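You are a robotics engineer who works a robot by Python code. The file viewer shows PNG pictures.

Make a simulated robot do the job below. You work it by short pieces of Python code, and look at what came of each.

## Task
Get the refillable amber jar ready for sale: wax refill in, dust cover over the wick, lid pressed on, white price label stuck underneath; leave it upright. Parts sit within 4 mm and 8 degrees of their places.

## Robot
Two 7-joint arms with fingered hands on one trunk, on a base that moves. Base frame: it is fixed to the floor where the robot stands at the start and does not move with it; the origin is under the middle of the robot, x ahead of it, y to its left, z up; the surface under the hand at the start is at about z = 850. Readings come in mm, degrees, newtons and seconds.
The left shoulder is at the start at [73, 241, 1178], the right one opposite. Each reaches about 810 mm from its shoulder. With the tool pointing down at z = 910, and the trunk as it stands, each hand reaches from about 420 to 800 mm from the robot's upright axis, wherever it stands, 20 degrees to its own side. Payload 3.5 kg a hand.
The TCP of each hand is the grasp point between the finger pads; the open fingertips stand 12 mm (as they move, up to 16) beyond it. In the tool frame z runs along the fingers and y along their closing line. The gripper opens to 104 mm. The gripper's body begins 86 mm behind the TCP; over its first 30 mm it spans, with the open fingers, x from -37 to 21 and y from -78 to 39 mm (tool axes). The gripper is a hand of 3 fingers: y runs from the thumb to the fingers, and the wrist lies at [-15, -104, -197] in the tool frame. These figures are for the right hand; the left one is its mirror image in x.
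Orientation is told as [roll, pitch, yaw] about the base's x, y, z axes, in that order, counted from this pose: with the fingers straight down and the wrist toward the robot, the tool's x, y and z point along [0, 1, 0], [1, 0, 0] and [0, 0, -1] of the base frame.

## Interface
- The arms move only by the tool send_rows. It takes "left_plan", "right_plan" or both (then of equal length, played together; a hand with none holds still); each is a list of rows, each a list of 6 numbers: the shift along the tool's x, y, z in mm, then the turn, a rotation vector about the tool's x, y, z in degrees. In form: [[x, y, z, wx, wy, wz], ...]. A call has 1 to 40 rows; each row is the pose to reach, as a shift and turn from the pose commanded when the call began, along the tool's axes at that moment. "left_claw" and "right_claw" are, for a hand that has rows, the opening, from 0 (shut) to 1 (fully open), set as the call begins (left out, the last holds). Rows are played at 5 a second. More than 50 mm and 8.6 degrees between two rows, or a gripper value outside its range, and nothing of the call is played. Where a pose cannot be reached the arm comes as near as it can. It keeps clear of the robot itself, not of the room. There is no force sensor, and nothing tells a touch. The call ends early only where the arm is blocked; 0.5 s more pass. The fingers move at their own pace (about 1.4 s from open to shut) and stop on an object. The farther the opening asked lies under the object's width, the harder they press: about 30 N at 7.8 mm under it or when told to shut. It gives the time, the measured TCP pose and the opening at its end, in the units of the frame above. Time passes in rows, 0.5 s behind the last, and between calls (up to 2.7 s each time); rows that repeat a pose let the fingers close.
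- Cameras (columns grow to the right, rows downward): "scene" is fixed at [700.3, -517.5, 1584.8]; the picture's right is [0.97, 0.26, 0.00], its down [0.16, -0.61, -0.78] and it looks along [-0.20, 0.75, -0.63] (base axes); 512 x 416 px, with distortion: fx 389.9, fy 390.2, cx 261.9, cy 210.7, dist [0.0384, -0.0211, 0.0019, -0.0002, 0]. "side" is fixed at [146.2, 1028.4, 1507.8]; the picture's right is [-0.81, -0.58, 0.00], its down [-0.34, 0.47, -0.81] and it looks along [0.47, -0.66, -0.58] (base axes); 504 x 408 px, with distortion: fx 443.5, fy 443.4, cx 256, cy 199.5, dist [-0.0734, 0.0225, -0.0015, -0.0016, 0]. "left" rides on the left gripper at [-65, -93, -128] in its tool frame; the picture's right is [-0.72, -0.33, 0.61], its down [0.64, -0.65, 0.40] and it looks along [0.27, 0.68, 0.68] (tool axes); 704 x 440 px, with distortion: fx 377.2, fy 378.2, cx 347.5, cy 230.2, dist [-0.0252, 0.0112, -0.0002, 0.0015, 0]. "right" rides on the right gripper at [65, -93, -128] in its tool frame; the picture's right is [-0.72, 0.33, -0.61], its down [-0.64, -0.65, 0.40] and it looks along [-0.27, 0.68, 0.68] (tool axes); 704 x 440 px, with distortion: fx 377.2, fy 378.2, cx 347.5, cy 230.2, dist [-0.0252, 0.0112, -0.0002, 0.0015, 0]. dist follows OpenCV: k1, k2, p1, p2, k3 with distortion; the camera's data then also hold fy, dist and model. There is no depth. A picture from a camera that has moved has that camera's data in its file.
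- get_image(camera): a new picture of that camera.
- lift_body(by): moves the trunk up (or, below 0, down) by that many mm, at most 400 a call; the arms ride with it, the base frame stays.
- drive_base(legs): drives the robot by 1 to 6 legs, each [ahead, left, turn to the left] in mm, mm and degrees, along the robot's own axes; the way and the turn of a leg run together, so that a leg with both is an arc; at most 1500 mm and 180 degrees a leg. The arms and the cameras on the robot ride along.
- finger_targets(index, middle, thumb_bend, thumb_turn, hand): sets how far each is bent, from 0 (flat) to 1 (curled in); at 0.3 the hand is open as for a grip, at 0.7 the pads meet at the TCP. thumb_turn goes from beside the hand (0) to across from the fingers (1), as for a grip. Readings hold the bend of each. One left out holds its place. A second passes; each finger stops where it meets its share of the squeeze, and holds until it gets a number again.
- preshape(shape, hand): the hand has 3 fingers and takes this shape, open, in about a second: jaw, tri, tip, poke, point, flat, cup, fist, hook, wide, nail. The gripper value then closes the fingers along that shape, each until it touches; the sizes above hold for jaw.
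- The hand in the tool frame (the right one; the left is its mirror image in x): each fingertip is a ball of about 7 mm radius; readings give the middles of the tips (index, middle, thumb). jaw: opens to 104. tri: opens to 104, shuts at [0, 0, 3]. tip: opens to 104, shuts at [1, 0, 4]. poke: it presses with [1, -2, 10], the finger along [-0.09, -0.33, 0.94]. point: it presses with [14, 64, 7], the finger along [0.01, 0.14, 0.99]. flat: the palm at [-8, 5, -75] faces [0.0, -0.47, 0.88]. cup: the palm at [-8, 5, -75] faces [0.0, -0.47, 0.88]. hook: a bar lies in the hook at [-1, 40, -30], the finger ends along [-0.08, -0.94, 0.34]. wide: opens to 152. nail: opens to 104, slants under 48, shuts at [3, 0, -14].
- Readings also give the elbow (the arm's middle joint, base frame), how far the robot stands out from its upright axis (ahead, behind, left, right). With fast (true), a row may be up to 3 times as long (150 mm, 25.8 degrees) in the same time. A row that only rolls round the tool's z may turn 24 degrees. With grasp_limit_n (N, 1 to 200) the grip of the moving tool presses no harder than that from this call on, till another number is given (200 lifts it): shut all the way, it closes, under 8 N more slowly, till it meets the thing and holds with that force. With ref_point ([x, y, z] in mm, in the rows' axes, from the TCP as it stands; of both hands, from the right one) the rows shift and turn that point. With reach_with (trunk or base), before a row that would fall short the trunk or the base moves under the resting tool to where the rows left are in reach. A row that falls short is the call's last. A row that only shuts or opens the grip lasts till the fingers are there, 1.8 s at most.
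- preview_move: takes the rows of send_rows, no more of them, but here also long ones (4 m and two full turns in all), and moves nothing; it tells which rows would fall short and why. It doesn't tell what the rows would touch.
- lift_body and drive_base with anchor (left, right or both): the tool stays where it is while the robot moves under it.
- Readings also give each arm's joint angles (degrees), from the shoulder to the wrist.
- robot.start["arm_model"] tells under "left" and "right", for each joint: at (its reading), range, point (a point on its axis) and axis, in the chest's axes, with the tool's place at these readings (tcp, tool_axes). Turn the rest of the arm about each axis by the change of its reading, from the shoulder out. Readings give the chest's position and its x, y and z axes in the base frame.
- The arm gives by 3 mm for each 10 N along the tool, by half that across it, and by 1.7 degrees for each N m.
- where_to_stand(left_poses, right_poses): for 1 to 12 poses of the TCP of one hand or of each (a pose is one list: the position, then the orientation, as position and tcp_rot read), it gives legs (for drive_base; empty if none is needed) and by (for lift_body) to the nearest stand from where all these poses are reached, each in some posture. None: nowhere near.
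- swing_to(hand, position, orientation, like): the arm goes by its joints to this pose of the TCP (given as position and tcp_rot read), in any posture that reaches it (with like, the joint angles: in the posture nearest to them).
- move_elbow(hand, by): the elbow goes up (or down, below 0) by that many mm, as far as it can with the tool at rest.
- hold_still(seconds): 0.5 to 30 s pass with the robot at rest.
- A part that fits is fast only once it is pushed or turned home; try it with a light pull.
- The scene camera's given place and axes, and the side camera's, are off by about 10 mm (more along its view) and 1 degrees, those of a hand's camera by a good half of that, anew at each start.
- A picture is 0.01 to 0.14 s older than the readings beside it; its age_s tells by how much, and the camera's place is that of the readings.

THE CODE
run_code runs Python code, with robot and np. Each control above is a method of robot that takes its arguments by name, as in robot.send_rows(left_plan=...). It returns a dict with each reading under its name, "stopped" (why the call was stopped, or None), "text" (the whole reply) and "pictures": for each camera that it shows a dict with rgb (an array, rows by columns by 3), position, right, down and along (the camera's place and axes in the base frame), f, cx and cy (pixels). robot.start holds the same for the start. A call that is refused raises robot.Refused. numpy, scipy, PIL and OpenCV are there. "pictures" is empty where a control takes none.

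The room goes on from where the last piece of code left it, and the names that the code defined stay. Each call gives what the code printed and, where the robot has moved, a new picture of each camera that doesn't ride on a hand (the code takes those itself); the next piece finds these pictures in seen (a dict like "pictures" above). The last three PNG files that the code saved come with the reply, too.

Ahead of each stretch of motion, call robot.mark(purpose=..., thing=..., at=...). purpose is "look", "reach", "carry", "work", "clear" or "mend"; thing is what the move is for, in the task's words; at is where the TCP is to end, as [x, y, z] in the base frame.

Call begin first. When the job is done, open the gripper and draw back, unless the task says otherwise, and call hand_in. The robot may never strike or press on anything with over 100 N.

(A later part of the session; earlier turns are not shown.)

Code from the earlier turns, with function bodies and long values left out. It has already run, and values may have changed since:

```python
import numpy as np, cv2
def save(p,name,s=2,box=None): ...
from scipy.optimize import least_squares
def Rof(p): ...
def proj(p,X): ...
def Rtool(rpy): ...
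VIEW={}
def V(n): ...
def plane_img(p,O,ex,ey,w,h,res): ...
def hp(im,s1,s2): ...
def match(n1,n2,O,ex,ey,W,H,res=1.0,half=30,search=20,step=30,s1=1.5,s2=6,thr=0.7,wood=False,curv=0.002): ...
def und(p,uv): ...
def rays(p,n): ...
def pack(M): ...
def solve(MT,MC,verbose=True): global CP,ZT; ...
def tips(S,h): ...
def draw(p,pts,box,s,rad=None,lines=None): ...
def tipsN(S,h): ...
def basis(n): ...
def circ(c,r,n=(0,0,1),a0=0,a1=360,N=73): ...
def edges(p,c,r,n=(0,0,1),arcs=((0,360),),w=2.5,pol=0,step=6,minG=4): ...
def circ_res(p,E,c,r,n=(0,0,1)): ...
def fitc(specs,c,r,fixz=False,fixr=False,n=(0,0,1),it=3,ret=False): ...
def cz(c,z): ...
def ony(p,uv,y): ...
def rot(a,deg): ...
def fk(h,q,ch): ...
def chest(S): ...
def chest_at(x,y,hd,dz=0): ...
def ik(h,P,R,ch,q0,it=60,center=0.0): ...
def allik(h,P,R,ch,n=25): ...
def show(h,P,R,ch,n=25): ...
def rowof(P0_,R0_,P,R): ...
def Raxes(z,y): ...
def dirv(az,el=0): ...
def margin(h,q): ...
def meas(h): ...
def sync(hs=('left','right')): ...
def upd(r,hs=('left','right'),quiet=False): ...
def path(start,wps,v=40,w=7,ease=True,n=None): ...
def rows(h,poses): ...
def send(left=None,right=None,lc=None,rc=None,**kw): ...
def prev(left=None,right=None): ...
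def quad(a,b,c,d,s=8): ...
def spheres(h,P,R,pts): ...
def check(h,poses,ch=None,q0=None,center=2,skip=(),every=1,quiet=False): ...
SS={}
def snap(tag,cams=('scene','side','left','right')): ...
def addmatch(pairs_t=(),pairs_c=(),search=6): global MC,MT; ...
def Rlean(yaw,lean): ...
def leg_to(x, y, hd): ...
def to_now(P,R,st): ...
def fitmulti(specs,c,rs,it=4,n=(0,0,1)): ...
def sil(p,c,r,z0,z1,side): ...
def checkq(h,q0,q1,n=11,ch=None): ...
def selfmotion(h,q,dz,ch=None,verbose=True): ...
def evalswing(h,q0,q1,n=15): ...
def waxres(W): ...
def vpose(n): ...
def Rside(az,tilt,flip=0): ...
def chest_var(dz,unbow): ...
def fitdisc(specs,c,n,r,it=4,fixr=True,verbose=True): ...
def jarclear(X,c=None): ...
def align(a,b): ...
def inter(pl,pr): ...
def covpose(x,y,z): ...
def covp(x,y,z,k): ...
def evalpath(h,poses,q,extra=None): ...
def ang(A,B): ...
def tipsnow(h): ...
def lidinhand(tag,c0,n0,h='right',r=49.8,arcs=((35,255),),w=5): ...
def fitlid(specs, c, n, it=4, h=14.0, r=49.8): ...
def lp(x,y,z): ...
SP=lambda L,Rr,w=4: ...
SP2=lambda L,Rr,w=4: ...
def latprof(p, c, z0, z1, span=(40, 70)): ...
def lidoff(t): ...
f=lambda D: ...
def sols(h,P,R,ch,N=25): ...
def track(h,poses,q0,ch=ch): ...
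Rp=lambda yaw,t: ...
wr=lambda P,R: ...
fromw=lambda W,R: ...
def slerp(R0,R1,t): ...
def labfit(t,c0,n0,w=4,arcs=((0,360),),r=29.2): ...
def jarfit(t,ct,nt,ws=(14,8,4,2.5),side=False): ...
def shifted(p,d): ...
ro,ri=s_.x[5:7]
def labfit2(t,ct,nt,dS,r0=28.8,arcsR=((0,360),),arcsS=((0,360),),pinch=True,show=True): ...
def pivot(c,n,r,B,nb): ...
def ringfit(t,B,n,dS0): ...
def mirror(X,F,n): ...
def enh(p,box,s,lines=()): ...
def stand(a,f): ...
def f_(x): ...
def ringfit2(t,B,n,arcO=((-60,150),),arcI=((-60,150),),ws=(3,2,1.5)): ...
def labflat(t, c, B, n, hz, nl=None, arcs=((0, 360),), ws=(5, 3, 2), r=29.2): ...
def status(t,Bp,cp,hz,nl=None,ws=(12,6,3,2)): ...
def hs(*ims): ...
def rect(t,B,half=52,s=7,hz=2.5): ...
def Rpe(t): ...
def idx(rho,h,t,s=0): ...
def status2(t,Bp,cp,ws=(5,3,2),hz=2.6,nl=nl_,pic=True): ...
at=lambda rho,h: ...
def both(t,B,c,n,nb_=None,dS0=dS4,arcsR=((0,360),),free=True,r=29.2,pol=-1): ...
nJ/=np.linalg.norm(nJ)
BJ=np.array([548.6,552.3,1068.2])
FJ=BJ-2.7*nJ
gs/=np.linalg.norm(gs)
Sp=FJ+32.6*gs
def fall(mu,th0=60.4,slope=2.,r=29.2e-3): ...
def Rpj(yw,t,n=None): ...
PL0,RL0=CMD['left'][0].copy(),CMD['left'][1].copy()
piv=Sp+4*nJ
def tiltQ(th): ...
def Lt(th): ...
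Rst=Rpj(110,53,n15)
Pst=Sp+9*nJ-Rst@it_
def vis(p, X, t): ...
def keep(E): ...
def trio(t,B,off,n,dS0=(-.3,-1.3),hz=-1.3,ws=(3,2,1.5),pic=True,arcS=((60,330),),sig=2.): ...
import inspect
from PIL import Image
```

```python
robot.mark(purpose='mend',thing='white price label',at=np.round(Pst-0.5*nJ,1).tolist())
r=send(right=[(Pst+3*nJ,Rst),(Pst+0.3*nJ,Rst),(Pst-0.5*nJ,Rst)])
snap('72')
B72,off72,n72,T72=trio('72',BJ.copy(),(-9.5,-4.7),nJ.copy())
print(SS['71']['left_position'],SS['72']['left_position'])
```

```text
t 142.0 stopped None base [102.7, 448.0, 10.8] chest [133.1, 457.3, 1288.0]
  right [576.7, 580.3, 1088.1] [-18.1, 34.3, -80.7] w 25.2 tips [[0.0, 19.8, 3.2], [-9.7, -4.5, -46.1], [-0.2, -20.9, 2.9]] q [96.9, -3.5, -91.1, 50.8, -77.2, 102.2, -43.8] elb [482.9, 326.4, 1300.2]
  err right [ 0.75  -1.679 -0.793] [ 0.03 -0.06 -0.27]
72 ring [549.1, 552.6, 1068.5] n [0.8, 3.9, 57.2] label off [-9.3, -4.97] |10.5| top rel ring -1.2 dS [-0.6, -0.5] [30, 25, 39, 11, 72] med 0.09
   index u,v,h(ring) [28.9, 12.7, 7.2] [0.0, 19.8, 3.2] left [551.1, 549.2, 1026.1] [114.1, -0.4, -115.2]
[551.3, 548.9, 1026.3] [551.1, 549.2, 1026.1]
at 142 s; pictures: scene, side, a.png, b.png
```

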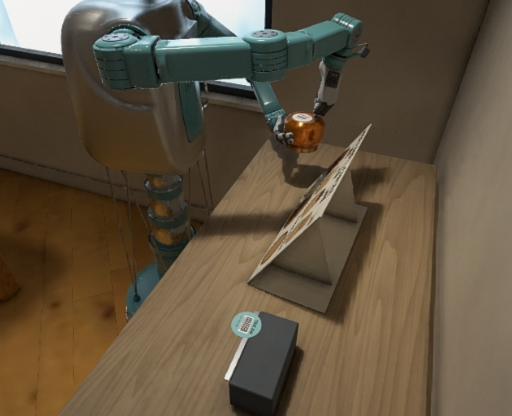

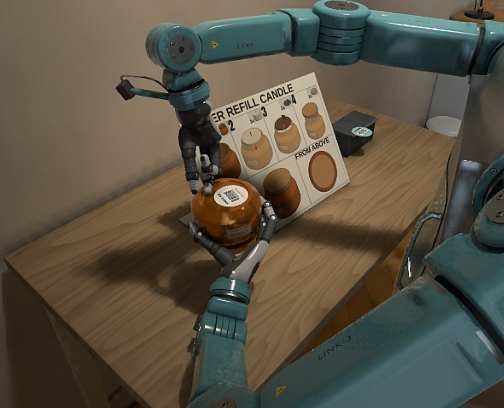

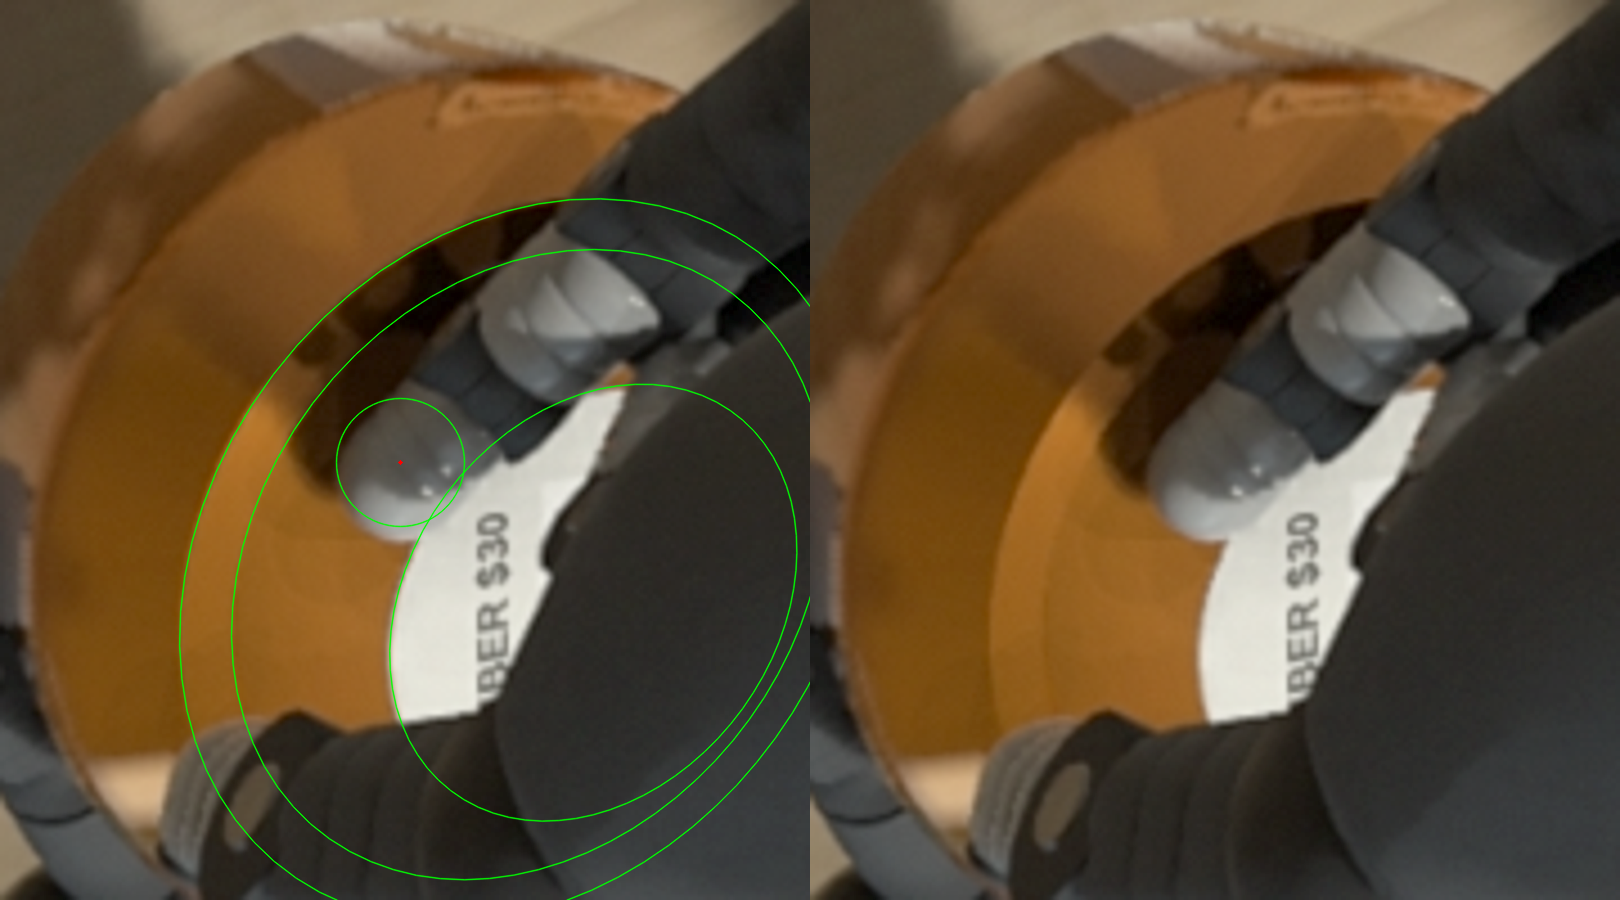

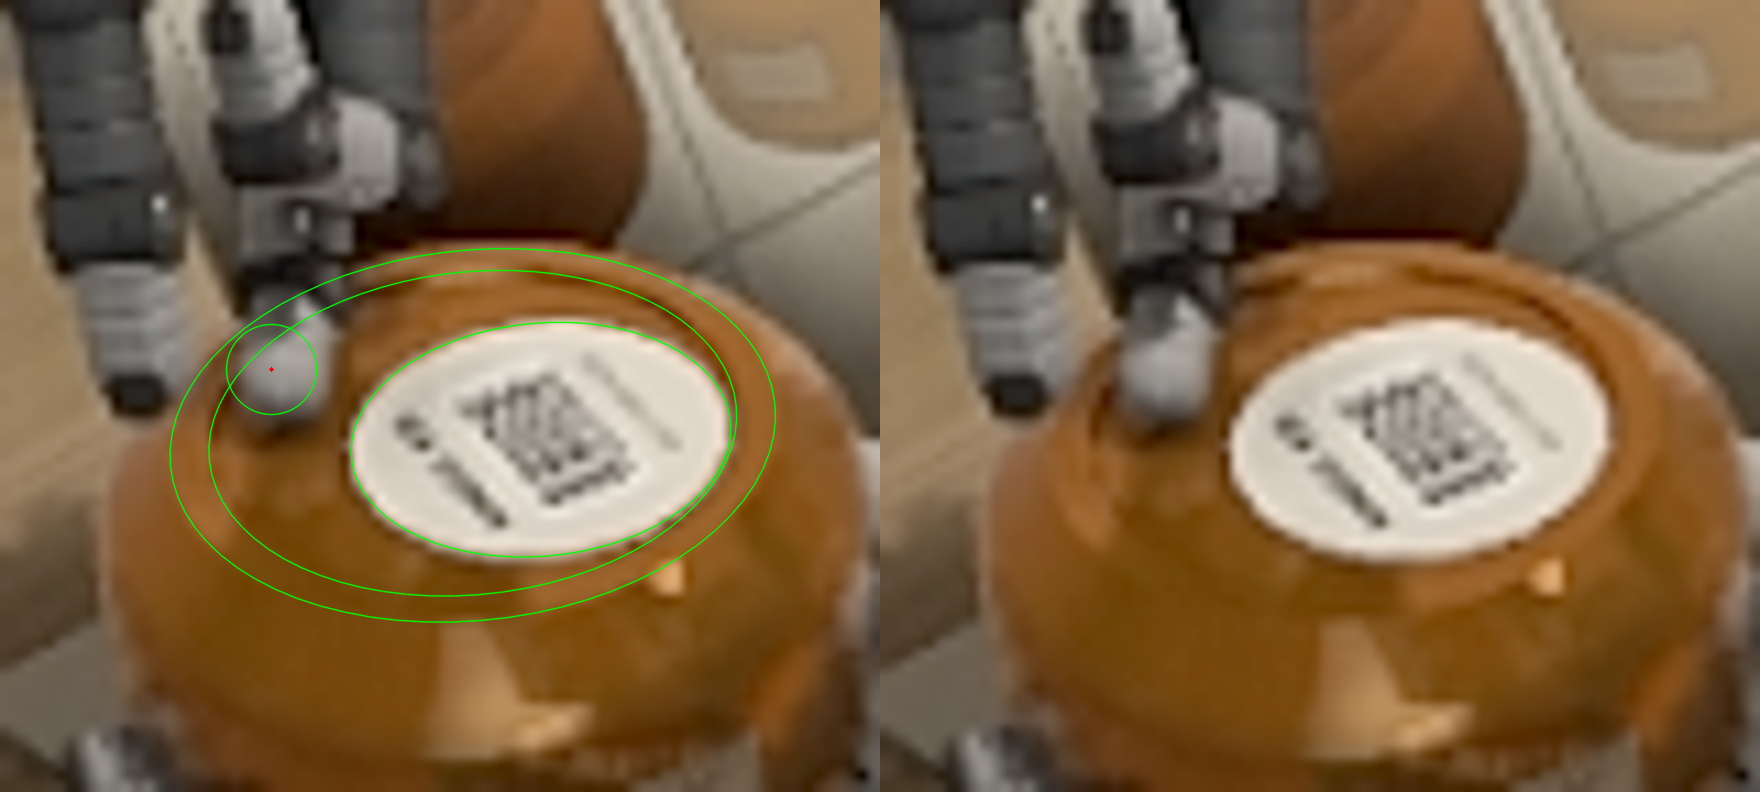

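```python
def gshift(a,b,box):
    A=cv2.cvtColor(a,cv2.COLOR_RGB2GRAY).astype(np.float32)[box[1]:box[3],box[0]:box[2]]
    B=cv2.cvtColor(b,cv2.COLOR_RGB2GRAY).astype(np.float32)[box[1]:box[3],box[0]:box[2]]
    A=cv2.GaussianBlur(A,(0,0),1);B=cv2.GaussianBlur(B,(0,0),1)
    M=np.eye(2,3,dtype=np.float32)
    try:
        cc,M=cv2.findTransformECC(A,B,M,cv2.MOTION_TRANSLATION,(3,60,1e-6),None,1)
    except Exception as e: return None
    return np.round(M[:,2],2).tolist(),round(cc,3)
for a,b in (('70','71'),('71','72')):
    print(a,b,'side label',gshift(VIEW['side'+a][1]['rgb'],VIEW['side'+b][1]['rgb'],(218,186,250,208)),
      'side jar low',gshift(VIEW['side'+a][1]['rgb'],VIEW['side'+b][1]['rgb'],(190,225,275,280)),
      'left bg',gshift(VIEW['left'+a][1]['rgb'],VIEW['left'+b][1]['rgb'],(10,10,200,430)),gshift(VIEW['left'+a][1]['rgb'],VIEW['left'+b][1]['rgb'],(500,10,700,430)))
save(V('left72'),'a.png',1.5)
e=lambda t:draw(V('right'+t),None,(290,220,390,320),9)
save(hs(e('71'),e('72')),'b.png',1)
```

```text
70 71 side label ([0.0, 0.009999999776482582], 1.0) side jar low ([-0.009999999776482582, 0.009999999776482582], 1.0) left bg ([0.0, 0.0], 1.0) ([0.0, -0.009999999776482582], 1.0)
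71 72 side label ([-0.029999999329447746, 0.17000000178813934], 0.995) side jar low ([-0.05999999865889549, 0.1899999976158142], 0.997) left bg ([-0.07999999821186066, 0.05999999865889549], 1.0) ([-0.20999999344348907, -0.07000000029802322], 0.999)
at 142 s; pictures: a.png, b.png
```

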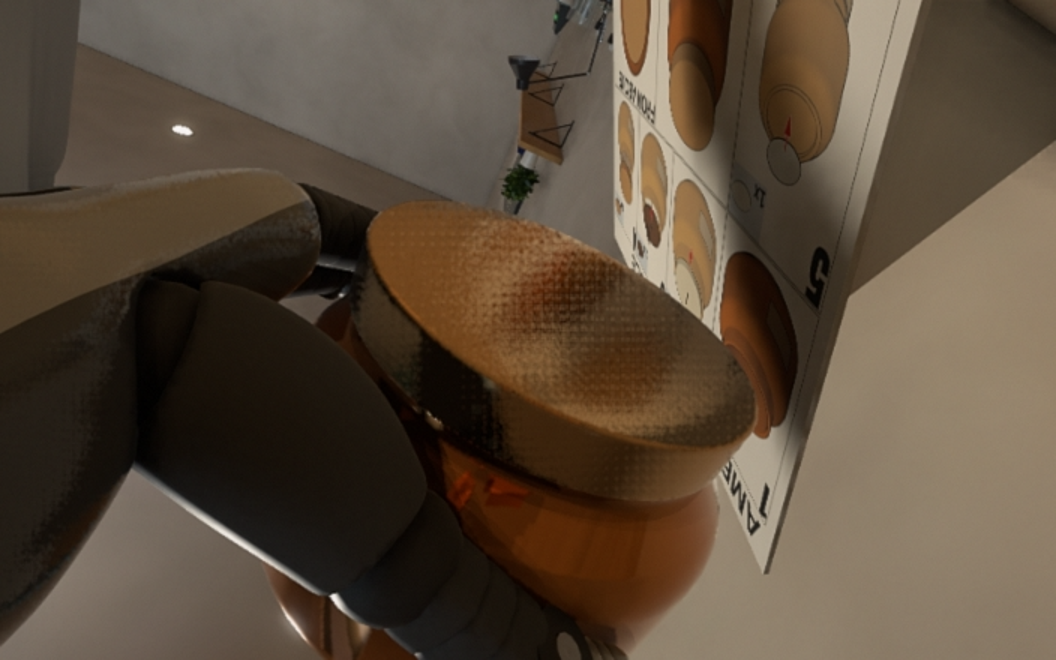

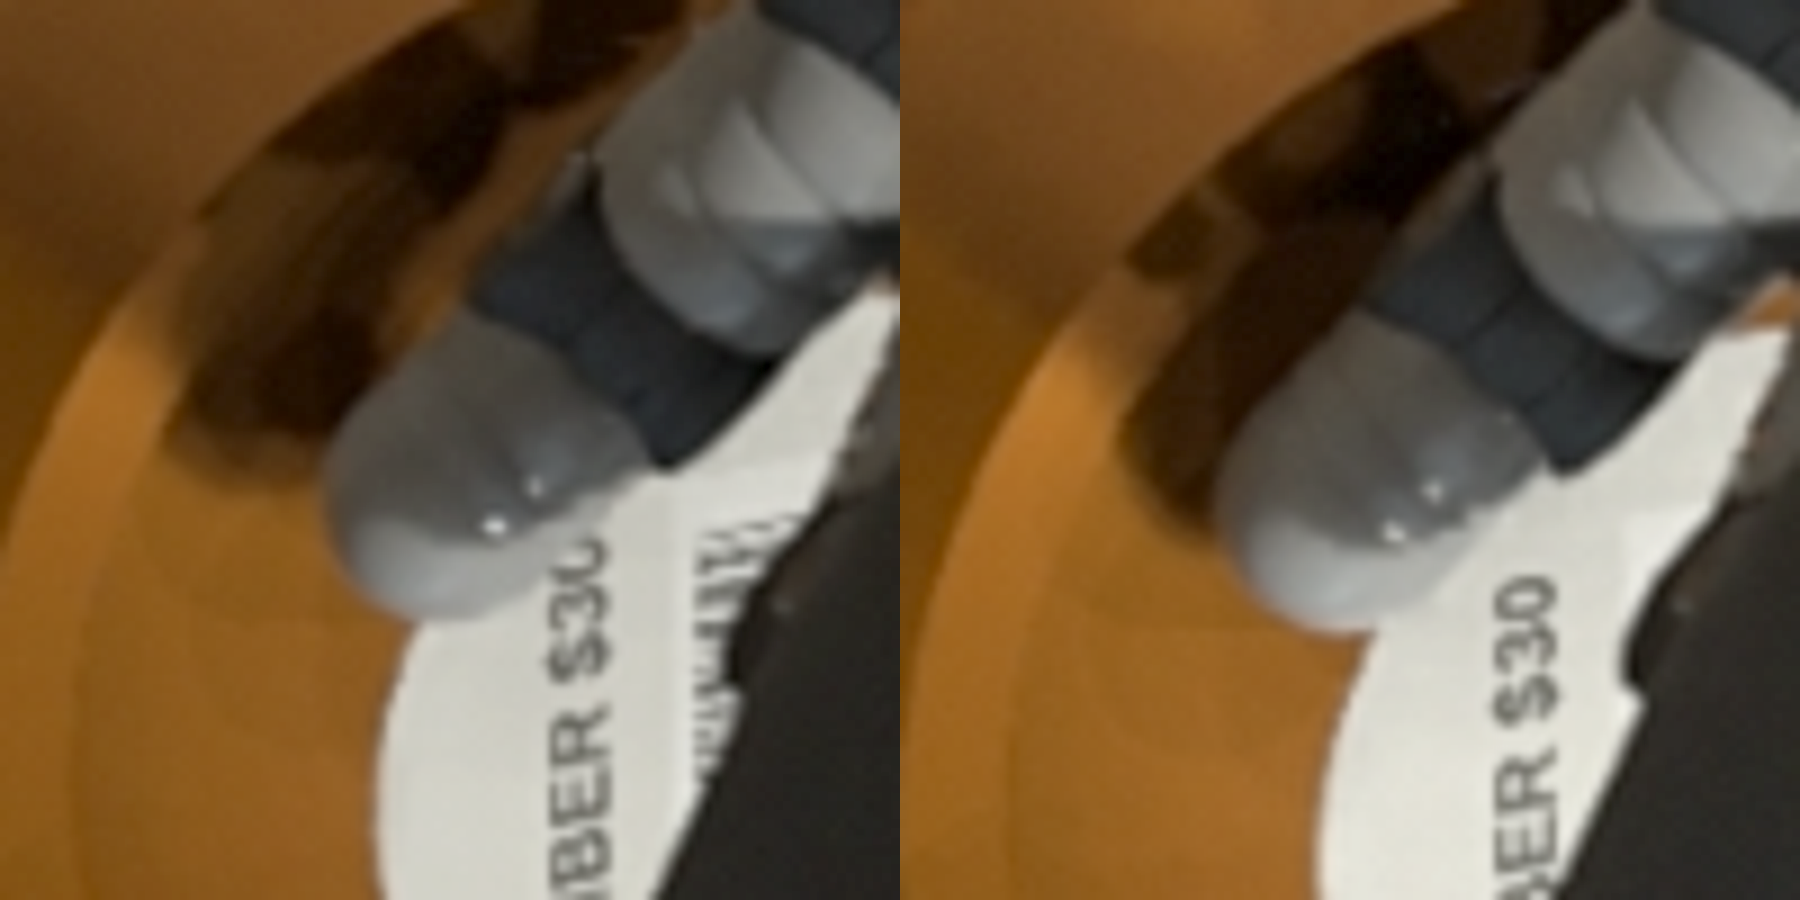

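```python
print('T72-piv',T72-piv)
pl=[Lt(th) for th in (4,10,16,21.5,25.5,28)]
pr=[(Pst-1.3*nJ,Rst)]*len(pl)
prev(pl,pr)
robot.mark(purpose='mend',thing='white price label',at=np.round(pl[-1][0],1).tolist())
r=send(left=pl,right=pr)
snap('73')
Q=tiltQ(28)
save(hs(draw(V('right73'),None,(250,170,430,370),4.5),draw(V('right72'),None,(250,170,430,370),4.5)),'a.png',1)
save(draw(V('side73'),None,(175,140,285,250),8),'b.png',1)
```

```text
T72-piv [-0.    -0.546  5.301]
every row is in reach
left fingertips at the last pose, as now bent (base frame): [[509.0, 485.0, 1059.0], [512.0, 490.0, 1075.0], [556.0, 599.0, 1023.0]]
right fingertips at the last pose, as now bent (base frame): [[577.0, 566.0, 1074.0], [586.0, 558.0, 1129.0], [572.0, 599.0, 1097.0]]
t 143.7 stopped None base [102.7, 448.0, 10.8] chest [133.0, 457.3, 1288.0]
  left [534.3, 543.9, 1044.3] [93.3, -18.5, -112.4] w 117.8 tips [[-8.0, 63.8, -0.9], [9.5, 64.5, 0.7], [-1.2, -63.7, -0.8]] q [49.7, 45.2, -89.8, 107.0, -129.2, -32.8, 101.6] elb [233.7, 919.5, 1126.7]
  right [577.0, 581.8, 1087.6] [-18.1, 34.3, -80.7] w 25.1 tips [[0.0, 19.8, 3.2], [-9.7, -4.5, -46.1], [-0.2, -20.9, 2.9]] q [96.8, -3.7, -91.2, 50.3, -77.3, 102.1, -44.1] elb [481.2, 328.0, 1299.5]
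  err left [-0.868  0.85   1.058] [ 0.14 -0.01  0.01]
  err right [ 1.038 -0.132 -0.494] [ 0.03 -0.06 -0.27]
at 144 s; pictures: scene, side, a.png, b.png
```

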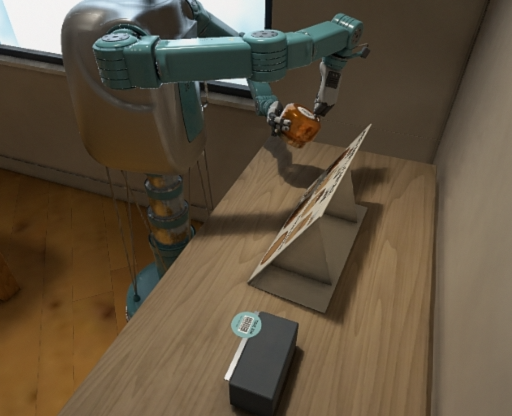

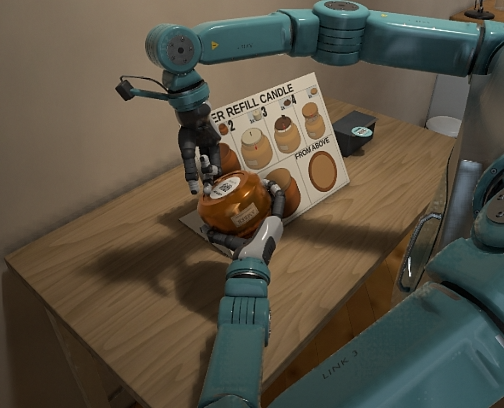

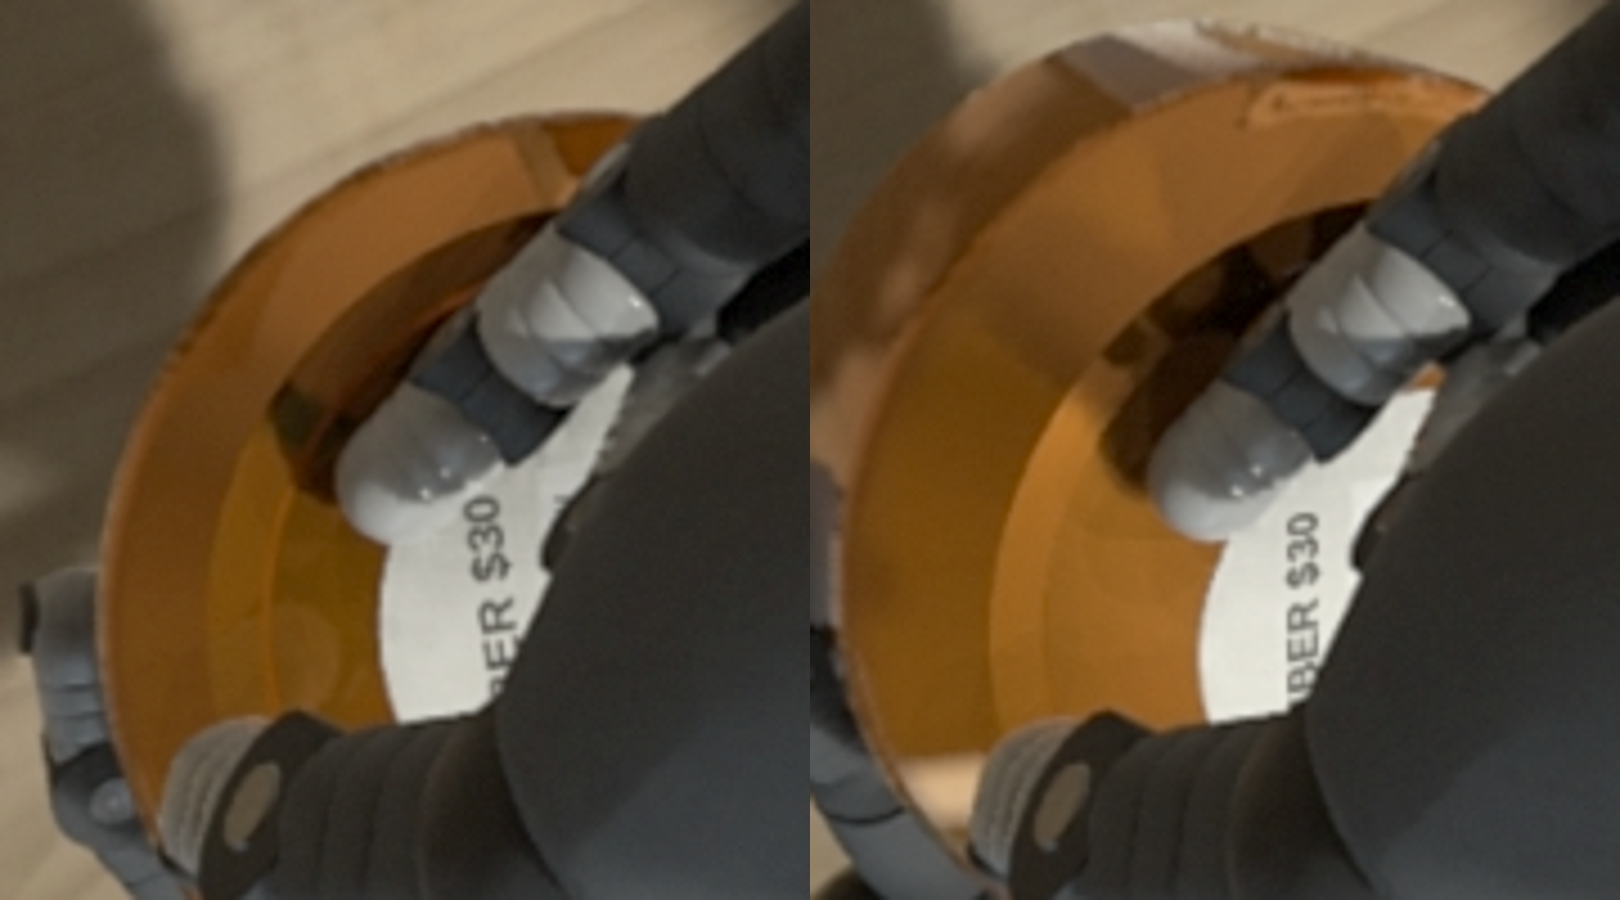

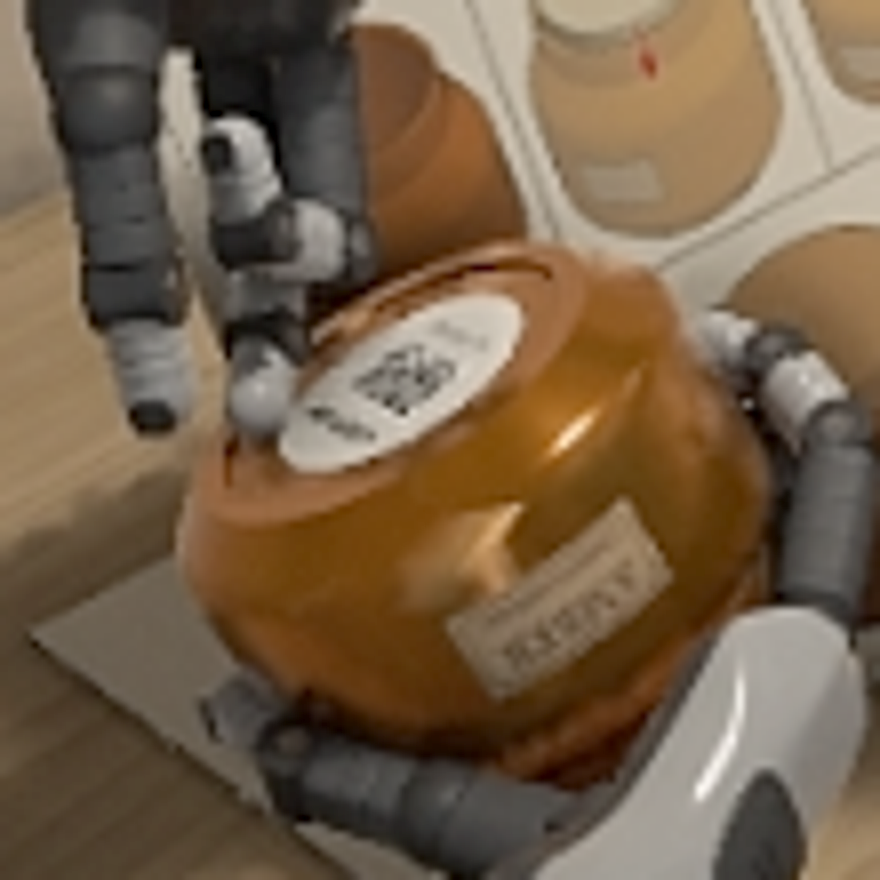

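```python
Q=tiltQ(28)
B0=piv+Q@(BJ-piv);n0=Q@nJ
B73,off73,n73,T73=trio('73',B0.copy(),(-3,-1.5),n0.copy(),ws=(5,3,2,1.5))
print(B0,n0*57.3)
```

```text
73 ring [551.4, 552.7, 1083.5] n [25.3, 11.5, 50.1] label off [-1.15, -1.34] |1.8| top rel ring -1.3 dS [-0.4, -0.0] [28, 0, 36, 9, 72] med 0.08
   index u,v,h(ring) [26.9, 16.3, 6.4] [0.0, 19.8, 3.2] left [534.3, 543.9, 1044.3] [93.3, -18.5, -112.4]
[ 551.484  553.73  1083.285] [24.34  11.454 50.593]
at 144 s; pictures: a.png, b.png
```

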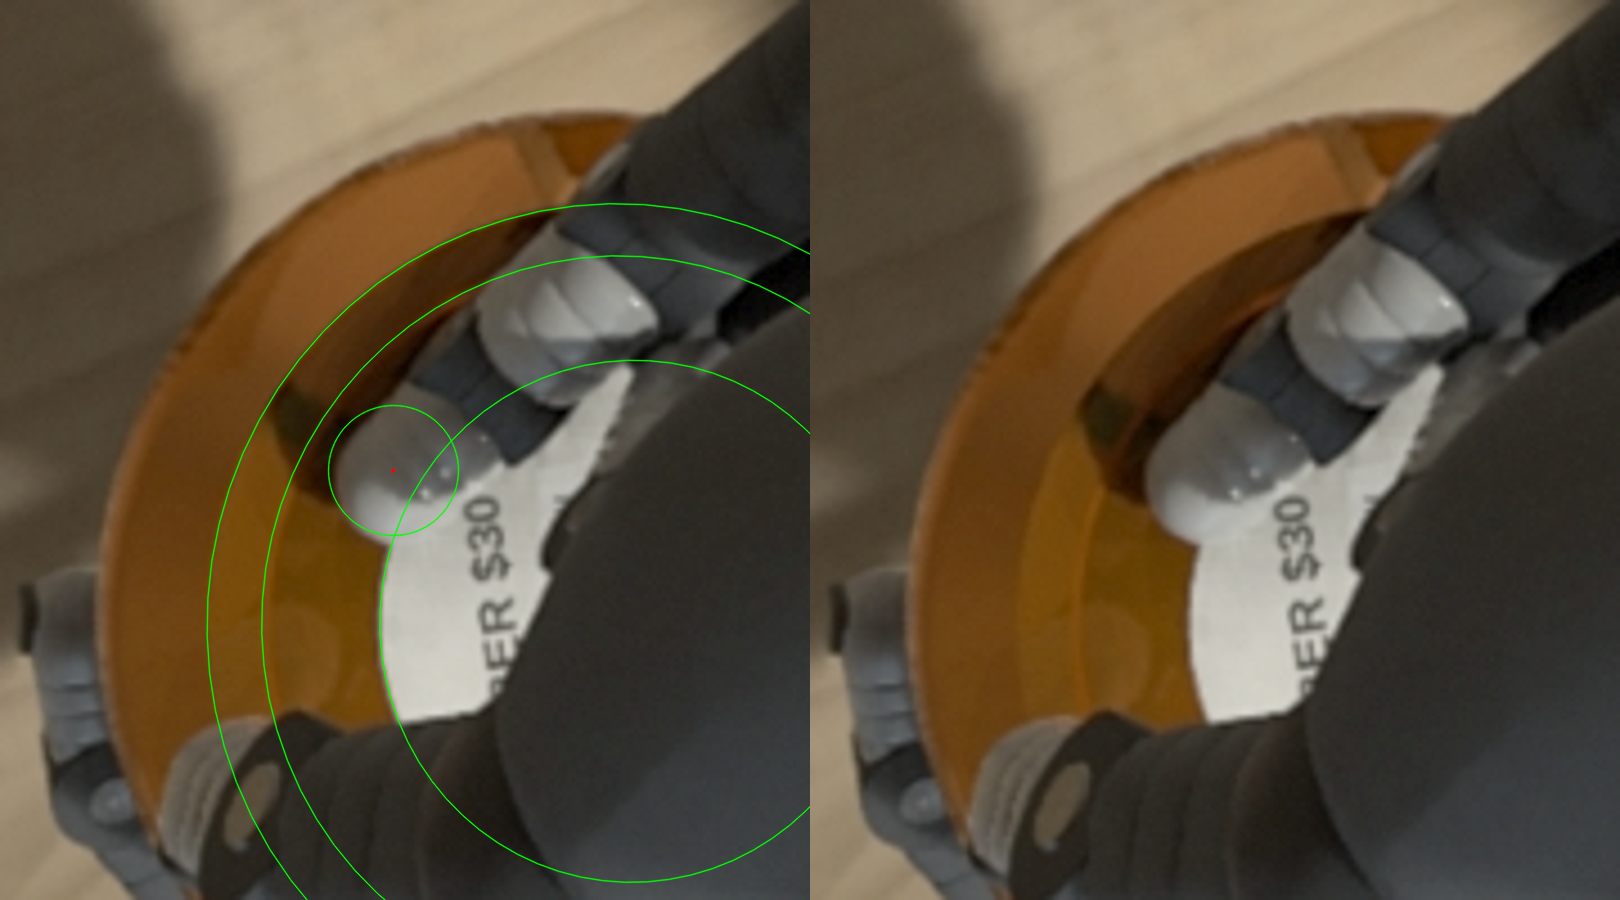

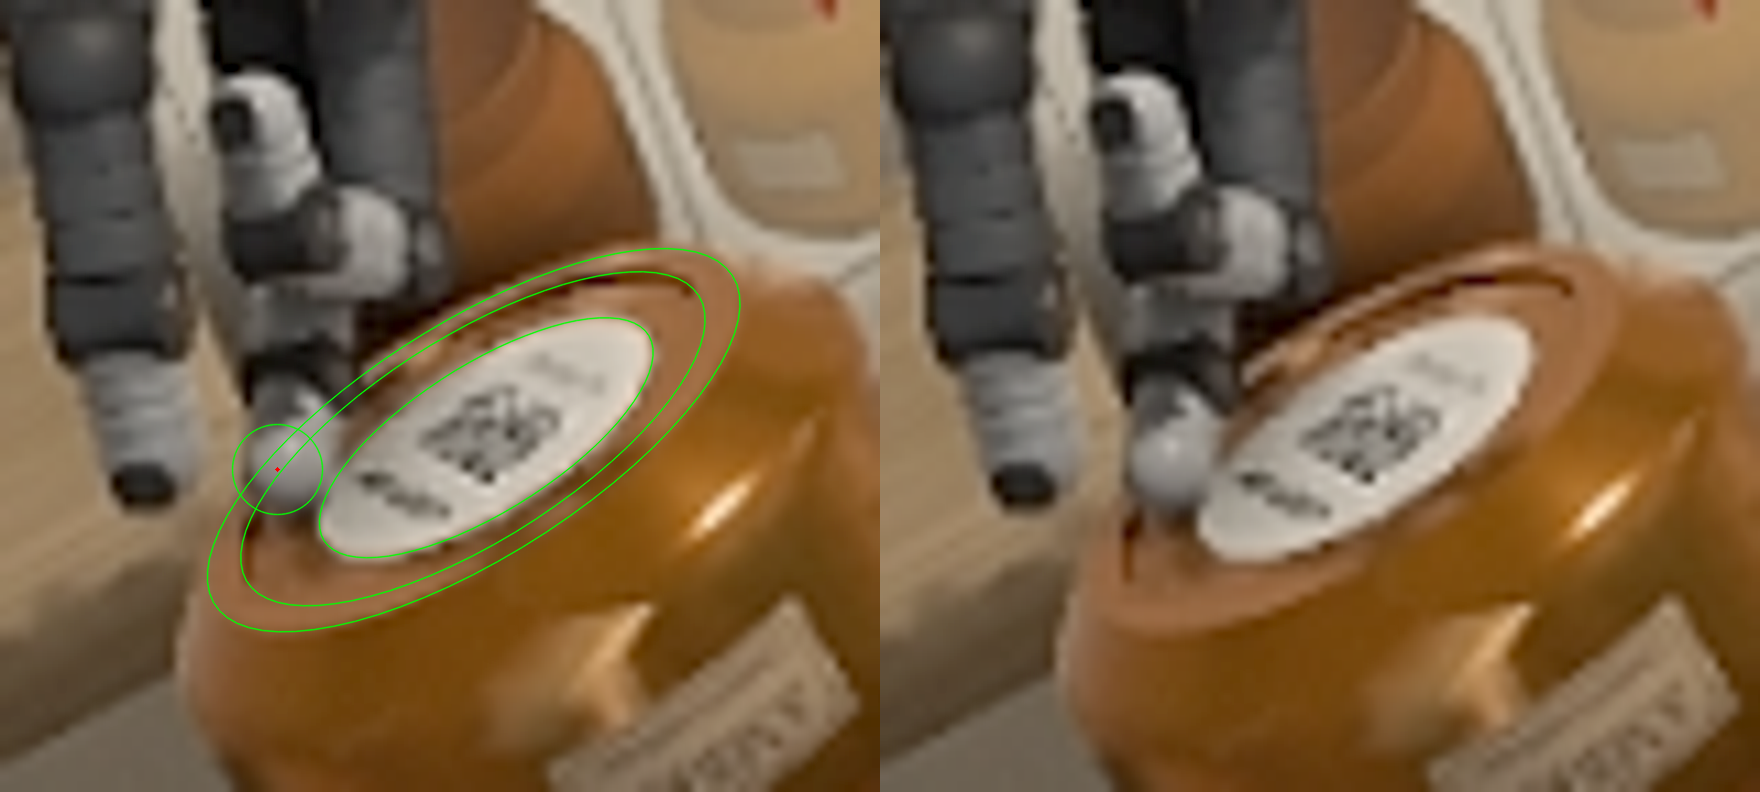

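```python
def trio2(t,B,off,n,dS0=(-.4,-.5),hz=-1.3,ws=(3,2,1.5),arcR=((-90,150),),arcS=((50,260),),sig=2.,mG=(3,2),kp=keep,box=(250,170,430,370),s_=4.5,gam=None):
    p1=V('right'+t);p2=V('side'+t);B_0=B.copy();n_0=n.copy();d=np.array(dS0,float);u,v=basis(n);off=np.array(off,float)
    for w in ws:
        q=shifted(p2,d);u,v=basis(n);c=B+off[0]*u+off[1]*v+hz*n
        ER=[(0,ro,kp(edges(p1,B,ro,n,arcs=arcR,w=min(w,4),step=3,minG=mG[0]))),(0,ri,kp(edges(p1,B,ri,n,arcs=arcR,w=min(w,3),step=3,minG=mG[1]))),(1,ro,edges(q,B,ro,n,arcs=arcS,w=min(w,2),step=4,minG=5))]
        EL=[(0,kp(edges(p1,c,29.2,n,w=w+1,step=3,pol=-1,minG=18))),(1,edges(q,c,29.2,n,w=w,step=5,pol=-1,minG=18))]
        u0,v0=basis(n_0)
        def f(x):
            m=n_0+(x[5]*u0+x[6]*v0)/57.3;m=m/np.linalg.norm(m);a,b=basis(m);P=[p1,shifted(p2,x[7:9])];cc=x[:3]+x[3]*a+x[4]*b+x[9]*m
            return np.concatenate([circ_res(P[k],E,x[:3],r_,m) for k,r_,E in ER if len(E)]+[circ_res(P[k],E,cc,29.2,m) for k,E in EL if len(E)]+[(x[7:9]-dS0)/.7*.5,(x[:3]-B_0)/sig*.5,x[5:7]/1.*.5,[(x[9]+1.3)/.5*.5]])
        s=least_squares(f,np.r_[B,off,0,0,d,hz],loss='cauchy',f_scale=.4,max_nfev=60);B=s.x[:3];off=s.x[3:5];n=n_0+(s.x[5]*u0+s.x[6]*v0)/57.3;n=n/np.linalg.norm(n);d=s.x[7:9];hz=s.x[9]
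    u,v=basis(n);S_=SS[t];T=np.array(S_['right_position'])+Rtool(S_['right_tcp_rot'])@np.array(S_['right_fingertips'][0])
    print(t,'ring',np.round(B,1).tolist(),'n',np.round(n*57.3,1).tolist(),'label off',np.round(off,2).tolist(),'|%.1f|'%np.hypot(*off),'top rel ring %.1f'%hz,'dS',np.round(d,1).tolist(),[len(e[-1]) for e in ER+EL],'med %.2f'%np.median(np.abs(s.fun)))
    print('   index u,v,h(ring)',np.round([(T-B)@u,(T-B)@v,(T-B)@n],1).tolist())
    c=B+off[0]*u+off[1]*v+hz*n;L=[circ(c,29.2,n),circ(B,ro,n),circ(B,ri,n)]
    def dots(im,Es,bx,s):
        for E in Es:
            for e in E:
                c_=((e-np.array(bx[:2])+.5)*s-.5);cv2.circle(im,(int(round(c_[0])),int(round(c_[1]))),2,(255,0,255),-1)
        return im
    save(hs(dots(draw(p1,None,box,s_,lines=L),[ER[0][2],ER[1][2],EL[0][1]],box,s_),draw(p1,None,box,s_)),'a.png',1)
    m=proj(shifted(p2,d),B)[0];bx=(int(m[0]-42),int(m[1]-38),int(m[0]+38),int(m[1]+34))
    save(hs(dots(draw(shifted(p2,d),None,bx,11,lines=L),[ER[2][2],EL[1][1]],bx,11),draw(p2,None,bx,11)),'b.png',1)
    return B,off,n,T
for dB in ([0,0,0],[-1,0,0],[-1,-1,0],[0,0,-1]):
    B73,off73,n73,T73=trio2('73',B0+dB,(-1,-1),n0.copy(),ws=(4,3,2,1.5))
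```

```text
73 ring [551.4, 552.6, 1083.5] n [25.4, 11.7, 50.0] label off [-1.09, -1.34] |1.7| top rel ring -1.5 dS [-0.4, -0.1] [28, 3, 44, 10, 72] med 0.09
   index u,v,h(ring) [26.9, 16.4, 6.6]
73 ring [551.4, 552.6, 1083.4] n [25.4, 11.7, 50.0] label off [-1.09, -1.34] |1.7| top rel ring -1.5 dS [-0.4, -0.2] [28, 3, 44, 10, 72] med 0.10
   index u,v,h(ring) [26.9, 16.3, 6.6]
73 ring [551.3, 552.6, 1083.4] n [25.4, 11.7, 50.0] label off [-1.1, -1.34] |1.7| top rel ring -1.5 dS [-0.4, -0.2] [28, 3, 44, 10, 72] med 0.09
   index u,v,h(ring) [26.9, 16.4, 6.7]
73 ring [551.3, 552.6, 1083.4] n [25.4, 11.7, 50.0] label off [-1.11, -1.34] |1.7| top rel ring -1.5 dS [-0.4, -0.2] [28, 3, 43, 10, 72] med 0.10
   index u,v,h(ring) [26.9, 16.3, 6.7]
at 144 s; pictures: a.png, b.png
```

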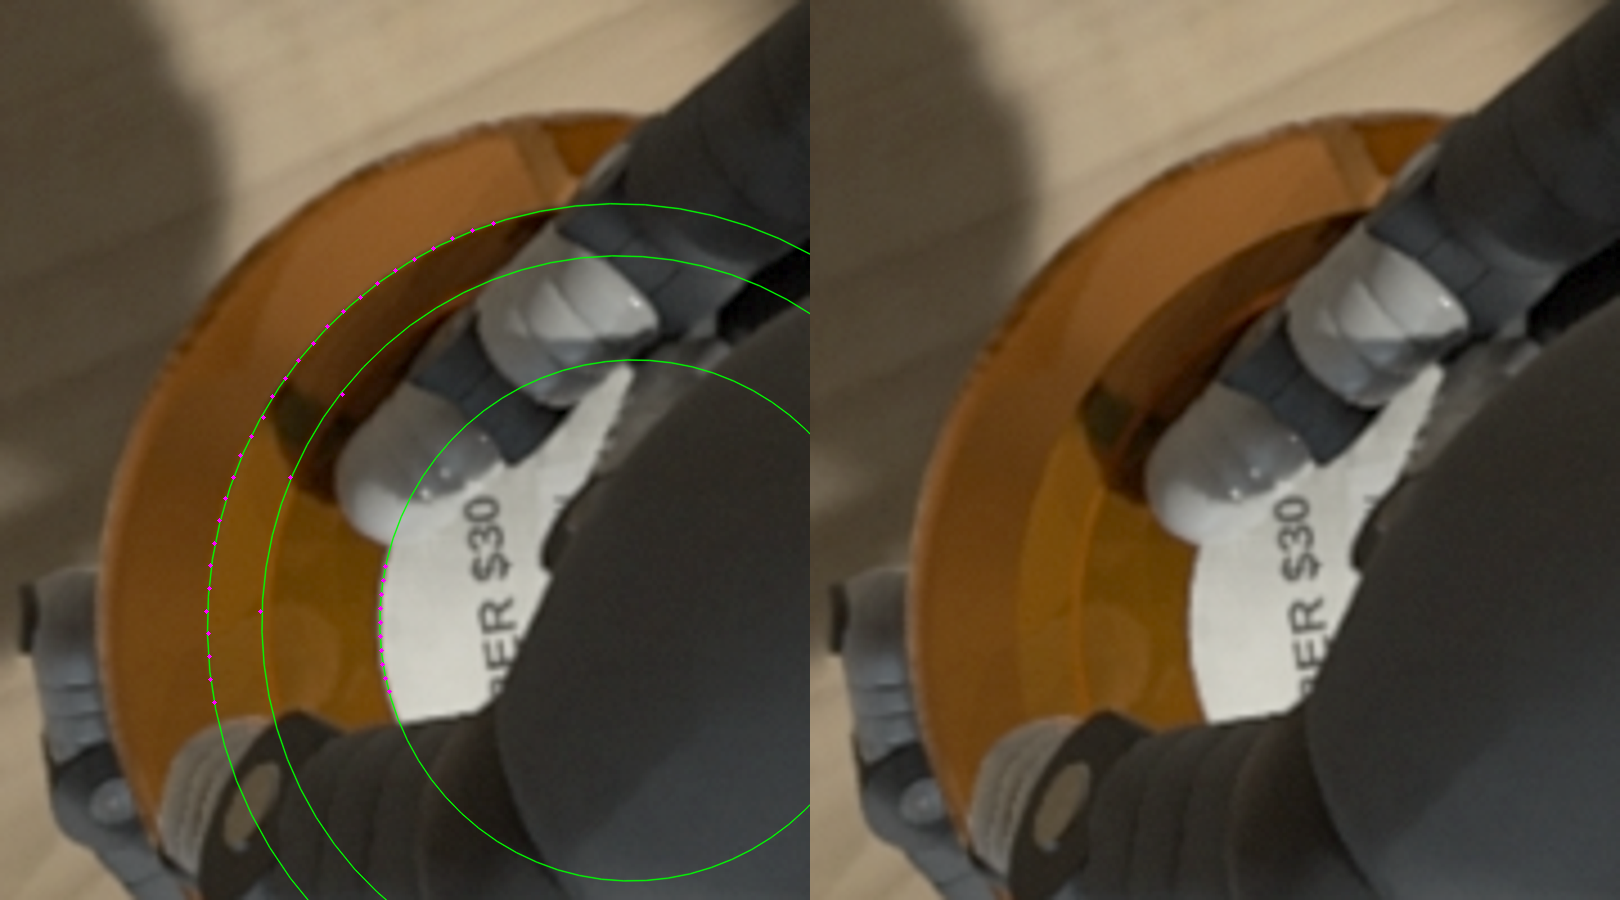

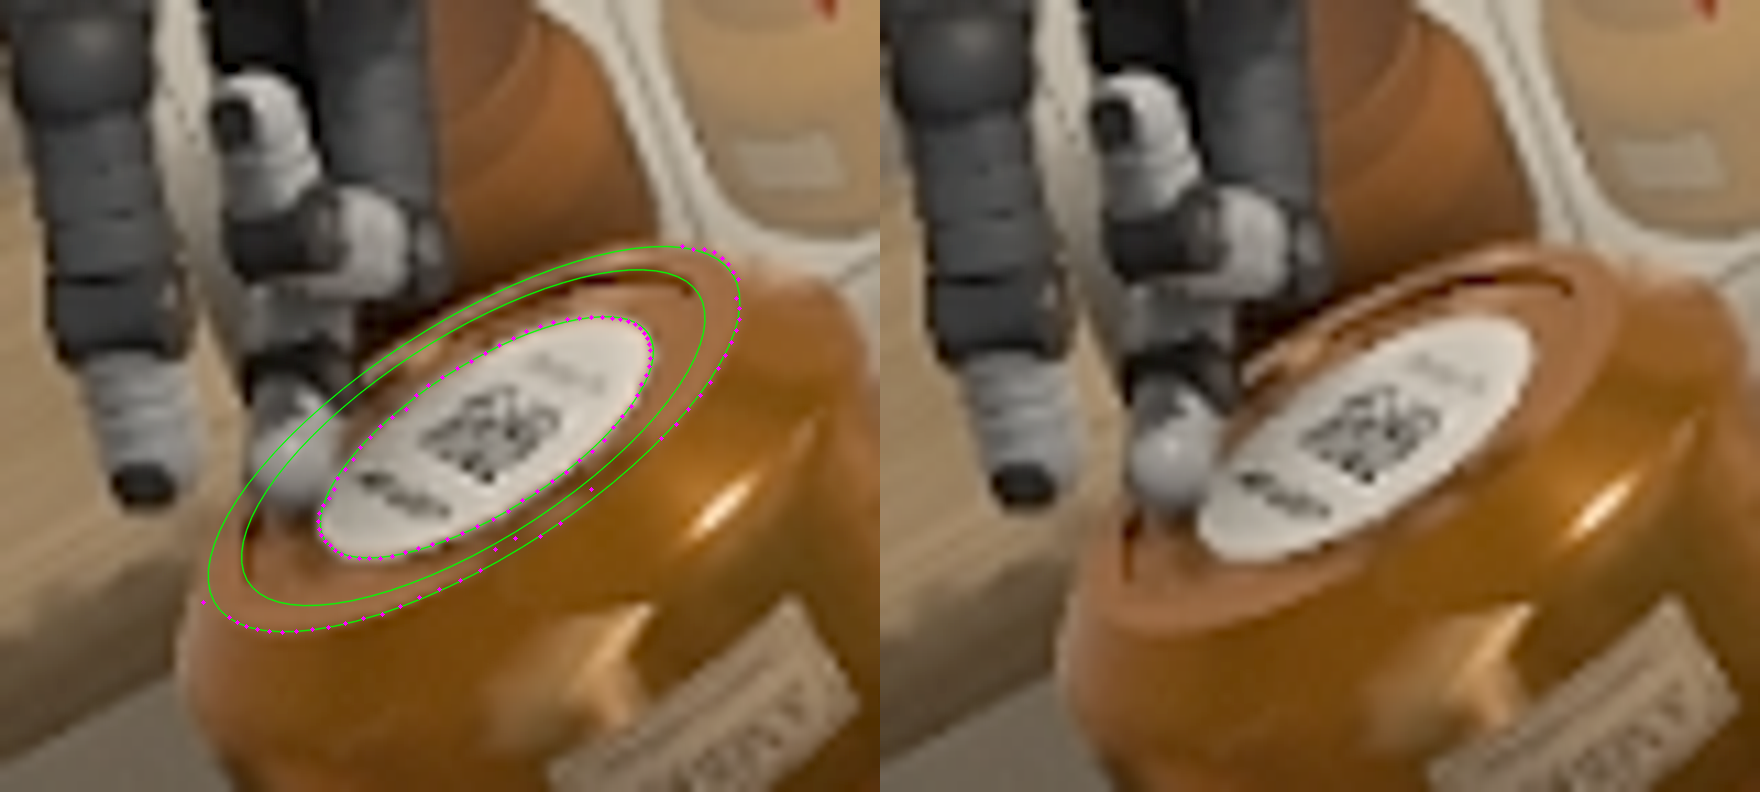

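```python
thp=8
Qp=tiltQ(thp);nP=Qp@nJ;BP=piv+Qp@(BJ-piv);FP=piv+Qp@(FJ-piv);SpP=piv+Qp@(Sp-piv)
Pc=Pst+0.8*nJ+(FP-SpP)+1.2*nP+np.array([0.5,0,0])   # right TCP when the index just meets the label's middle
gP=Qp@gs
pl=[Lt(th) for th in (23,16,10.5,8,8,8,8,8)]
P0=Pst-1.3*nJ
pr=[(P0,Rst),(P0,Rst),(P0+0.5*nP,Rst),(P0+3*nP+0.7*gP,Rst),(P0+9*nP-2*gP,Rst),(P0+12*nP-14*gP,Rst),(Pc+9*nP+6*gP,Rst),(Pc+6*nP,Rst)]
print(Pc,nP*57.3,BP)
inter(pl+[pl[-1]],pr+[(Pc-9*nP,Rst)])
prev(pl,pr)
for rl in (180,160,130,80):
    Rr=Rside(-28,24,rl);print(rl,(Rr@RL0.T)@nJ*57.3)
```

```text
[ 547.367  568.39  1095.916] [ 7.216  3.395 56.742] [ 548.707  552.423 1072.378]
[(60, 'fing', 'fing'), (61, 'fing', 'fing'), (63, 'fing', 'fing'), (65, 'fing', 'fing'), (68, 'fing', 'fing'), (63, 'fing', 'fing'), (56, 'fing', 'fing'), (51, 'fing', 'fing'), (38, 'fing', 'fing')]
every row is in reach
left fingertips at the last pose, as now bent (base frame): [[518.0, 489.0, 1026.0], [516.0, 492.0, 1044.0], [571.0, 606.0, 1025.0]]
right fingertips at the last pose, as now bent (base frame): [[549.0, 553.0, 1087.0], [558.0, 545.0, 1143.0], [544.0, 586.0, 1111.0]]
180 [-0.677  3.382 57.196]
160 [ 8.431 20.512 52.834]
130 [19.445 41.227 34.721]
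80 [ 24.296  50.351 -12.56 ]
at 144 s; pictures: scene, side
```

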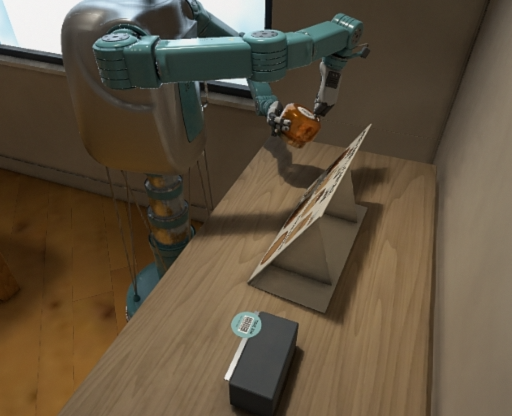

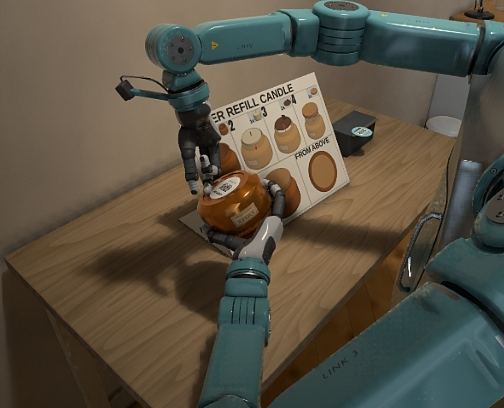

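```python
robot.mark(purpose='reach',thing='white price label',at=np.round(pr[-1][0],1).tolist())
r=send(left=pl,right=pr)
snap('74')
B74,off74,n74,T74=trio2('74',BP.copy(),(-1,-1),nP.copy(),ws=(4,3,2,1.5),arcR=((-120,170),),box=(210,130,430,370),s_=3.7)
```

```text
t 145.6 stopped None base [102.7, 448.0, 10.8] chest [133.1, 457.1, 1288.0]
  left [544.4, 548.8, 1029.2] [106.7, -3.8, -115.2] w 117.9 tips [[-7.0, 64.3, -0.4], [9.5, 64.5, 0.7], [0.4, -63.9, -2.0]] q [51.2, 41.4, -93.1, 95.6, -141.4, -42.4, 95.1] elb [248.4, 906.1, 1118.0]
  right [549.8, 567.7, 1103.3] [-18.0, 34.3, -80.6] w 25.7 tips [[0.0, 19.8, 3.2], [-9.7, -4.5, -46.1], [-0.2, -20.9, 2.9]] q [98.0, 2.6, -89.7, 65.2, -75.4, 101.9, -35.1] elb [491.5, 292.9, 1306.7]
  err left [-1.437  0.73   1.055] [-0.29  0.13 -0.19]
  err right [ 1.678 -1.046  1.443] [ 0.05 -0.14 -0.22]
74 ring [548.0, 550.5, 1075.0] n [7.3, 4.2, 56.7] label off [-1.34, -1.27] |1.8| top rel ring -1.9 dS [-1.4, 0.5] [56, 45, 46, 82, 62] med 0.14
   index u,v,h(ring) [1.4, 1.5, 15.0]
at 146 s; pictures: scene, side, a.png, b.png
```

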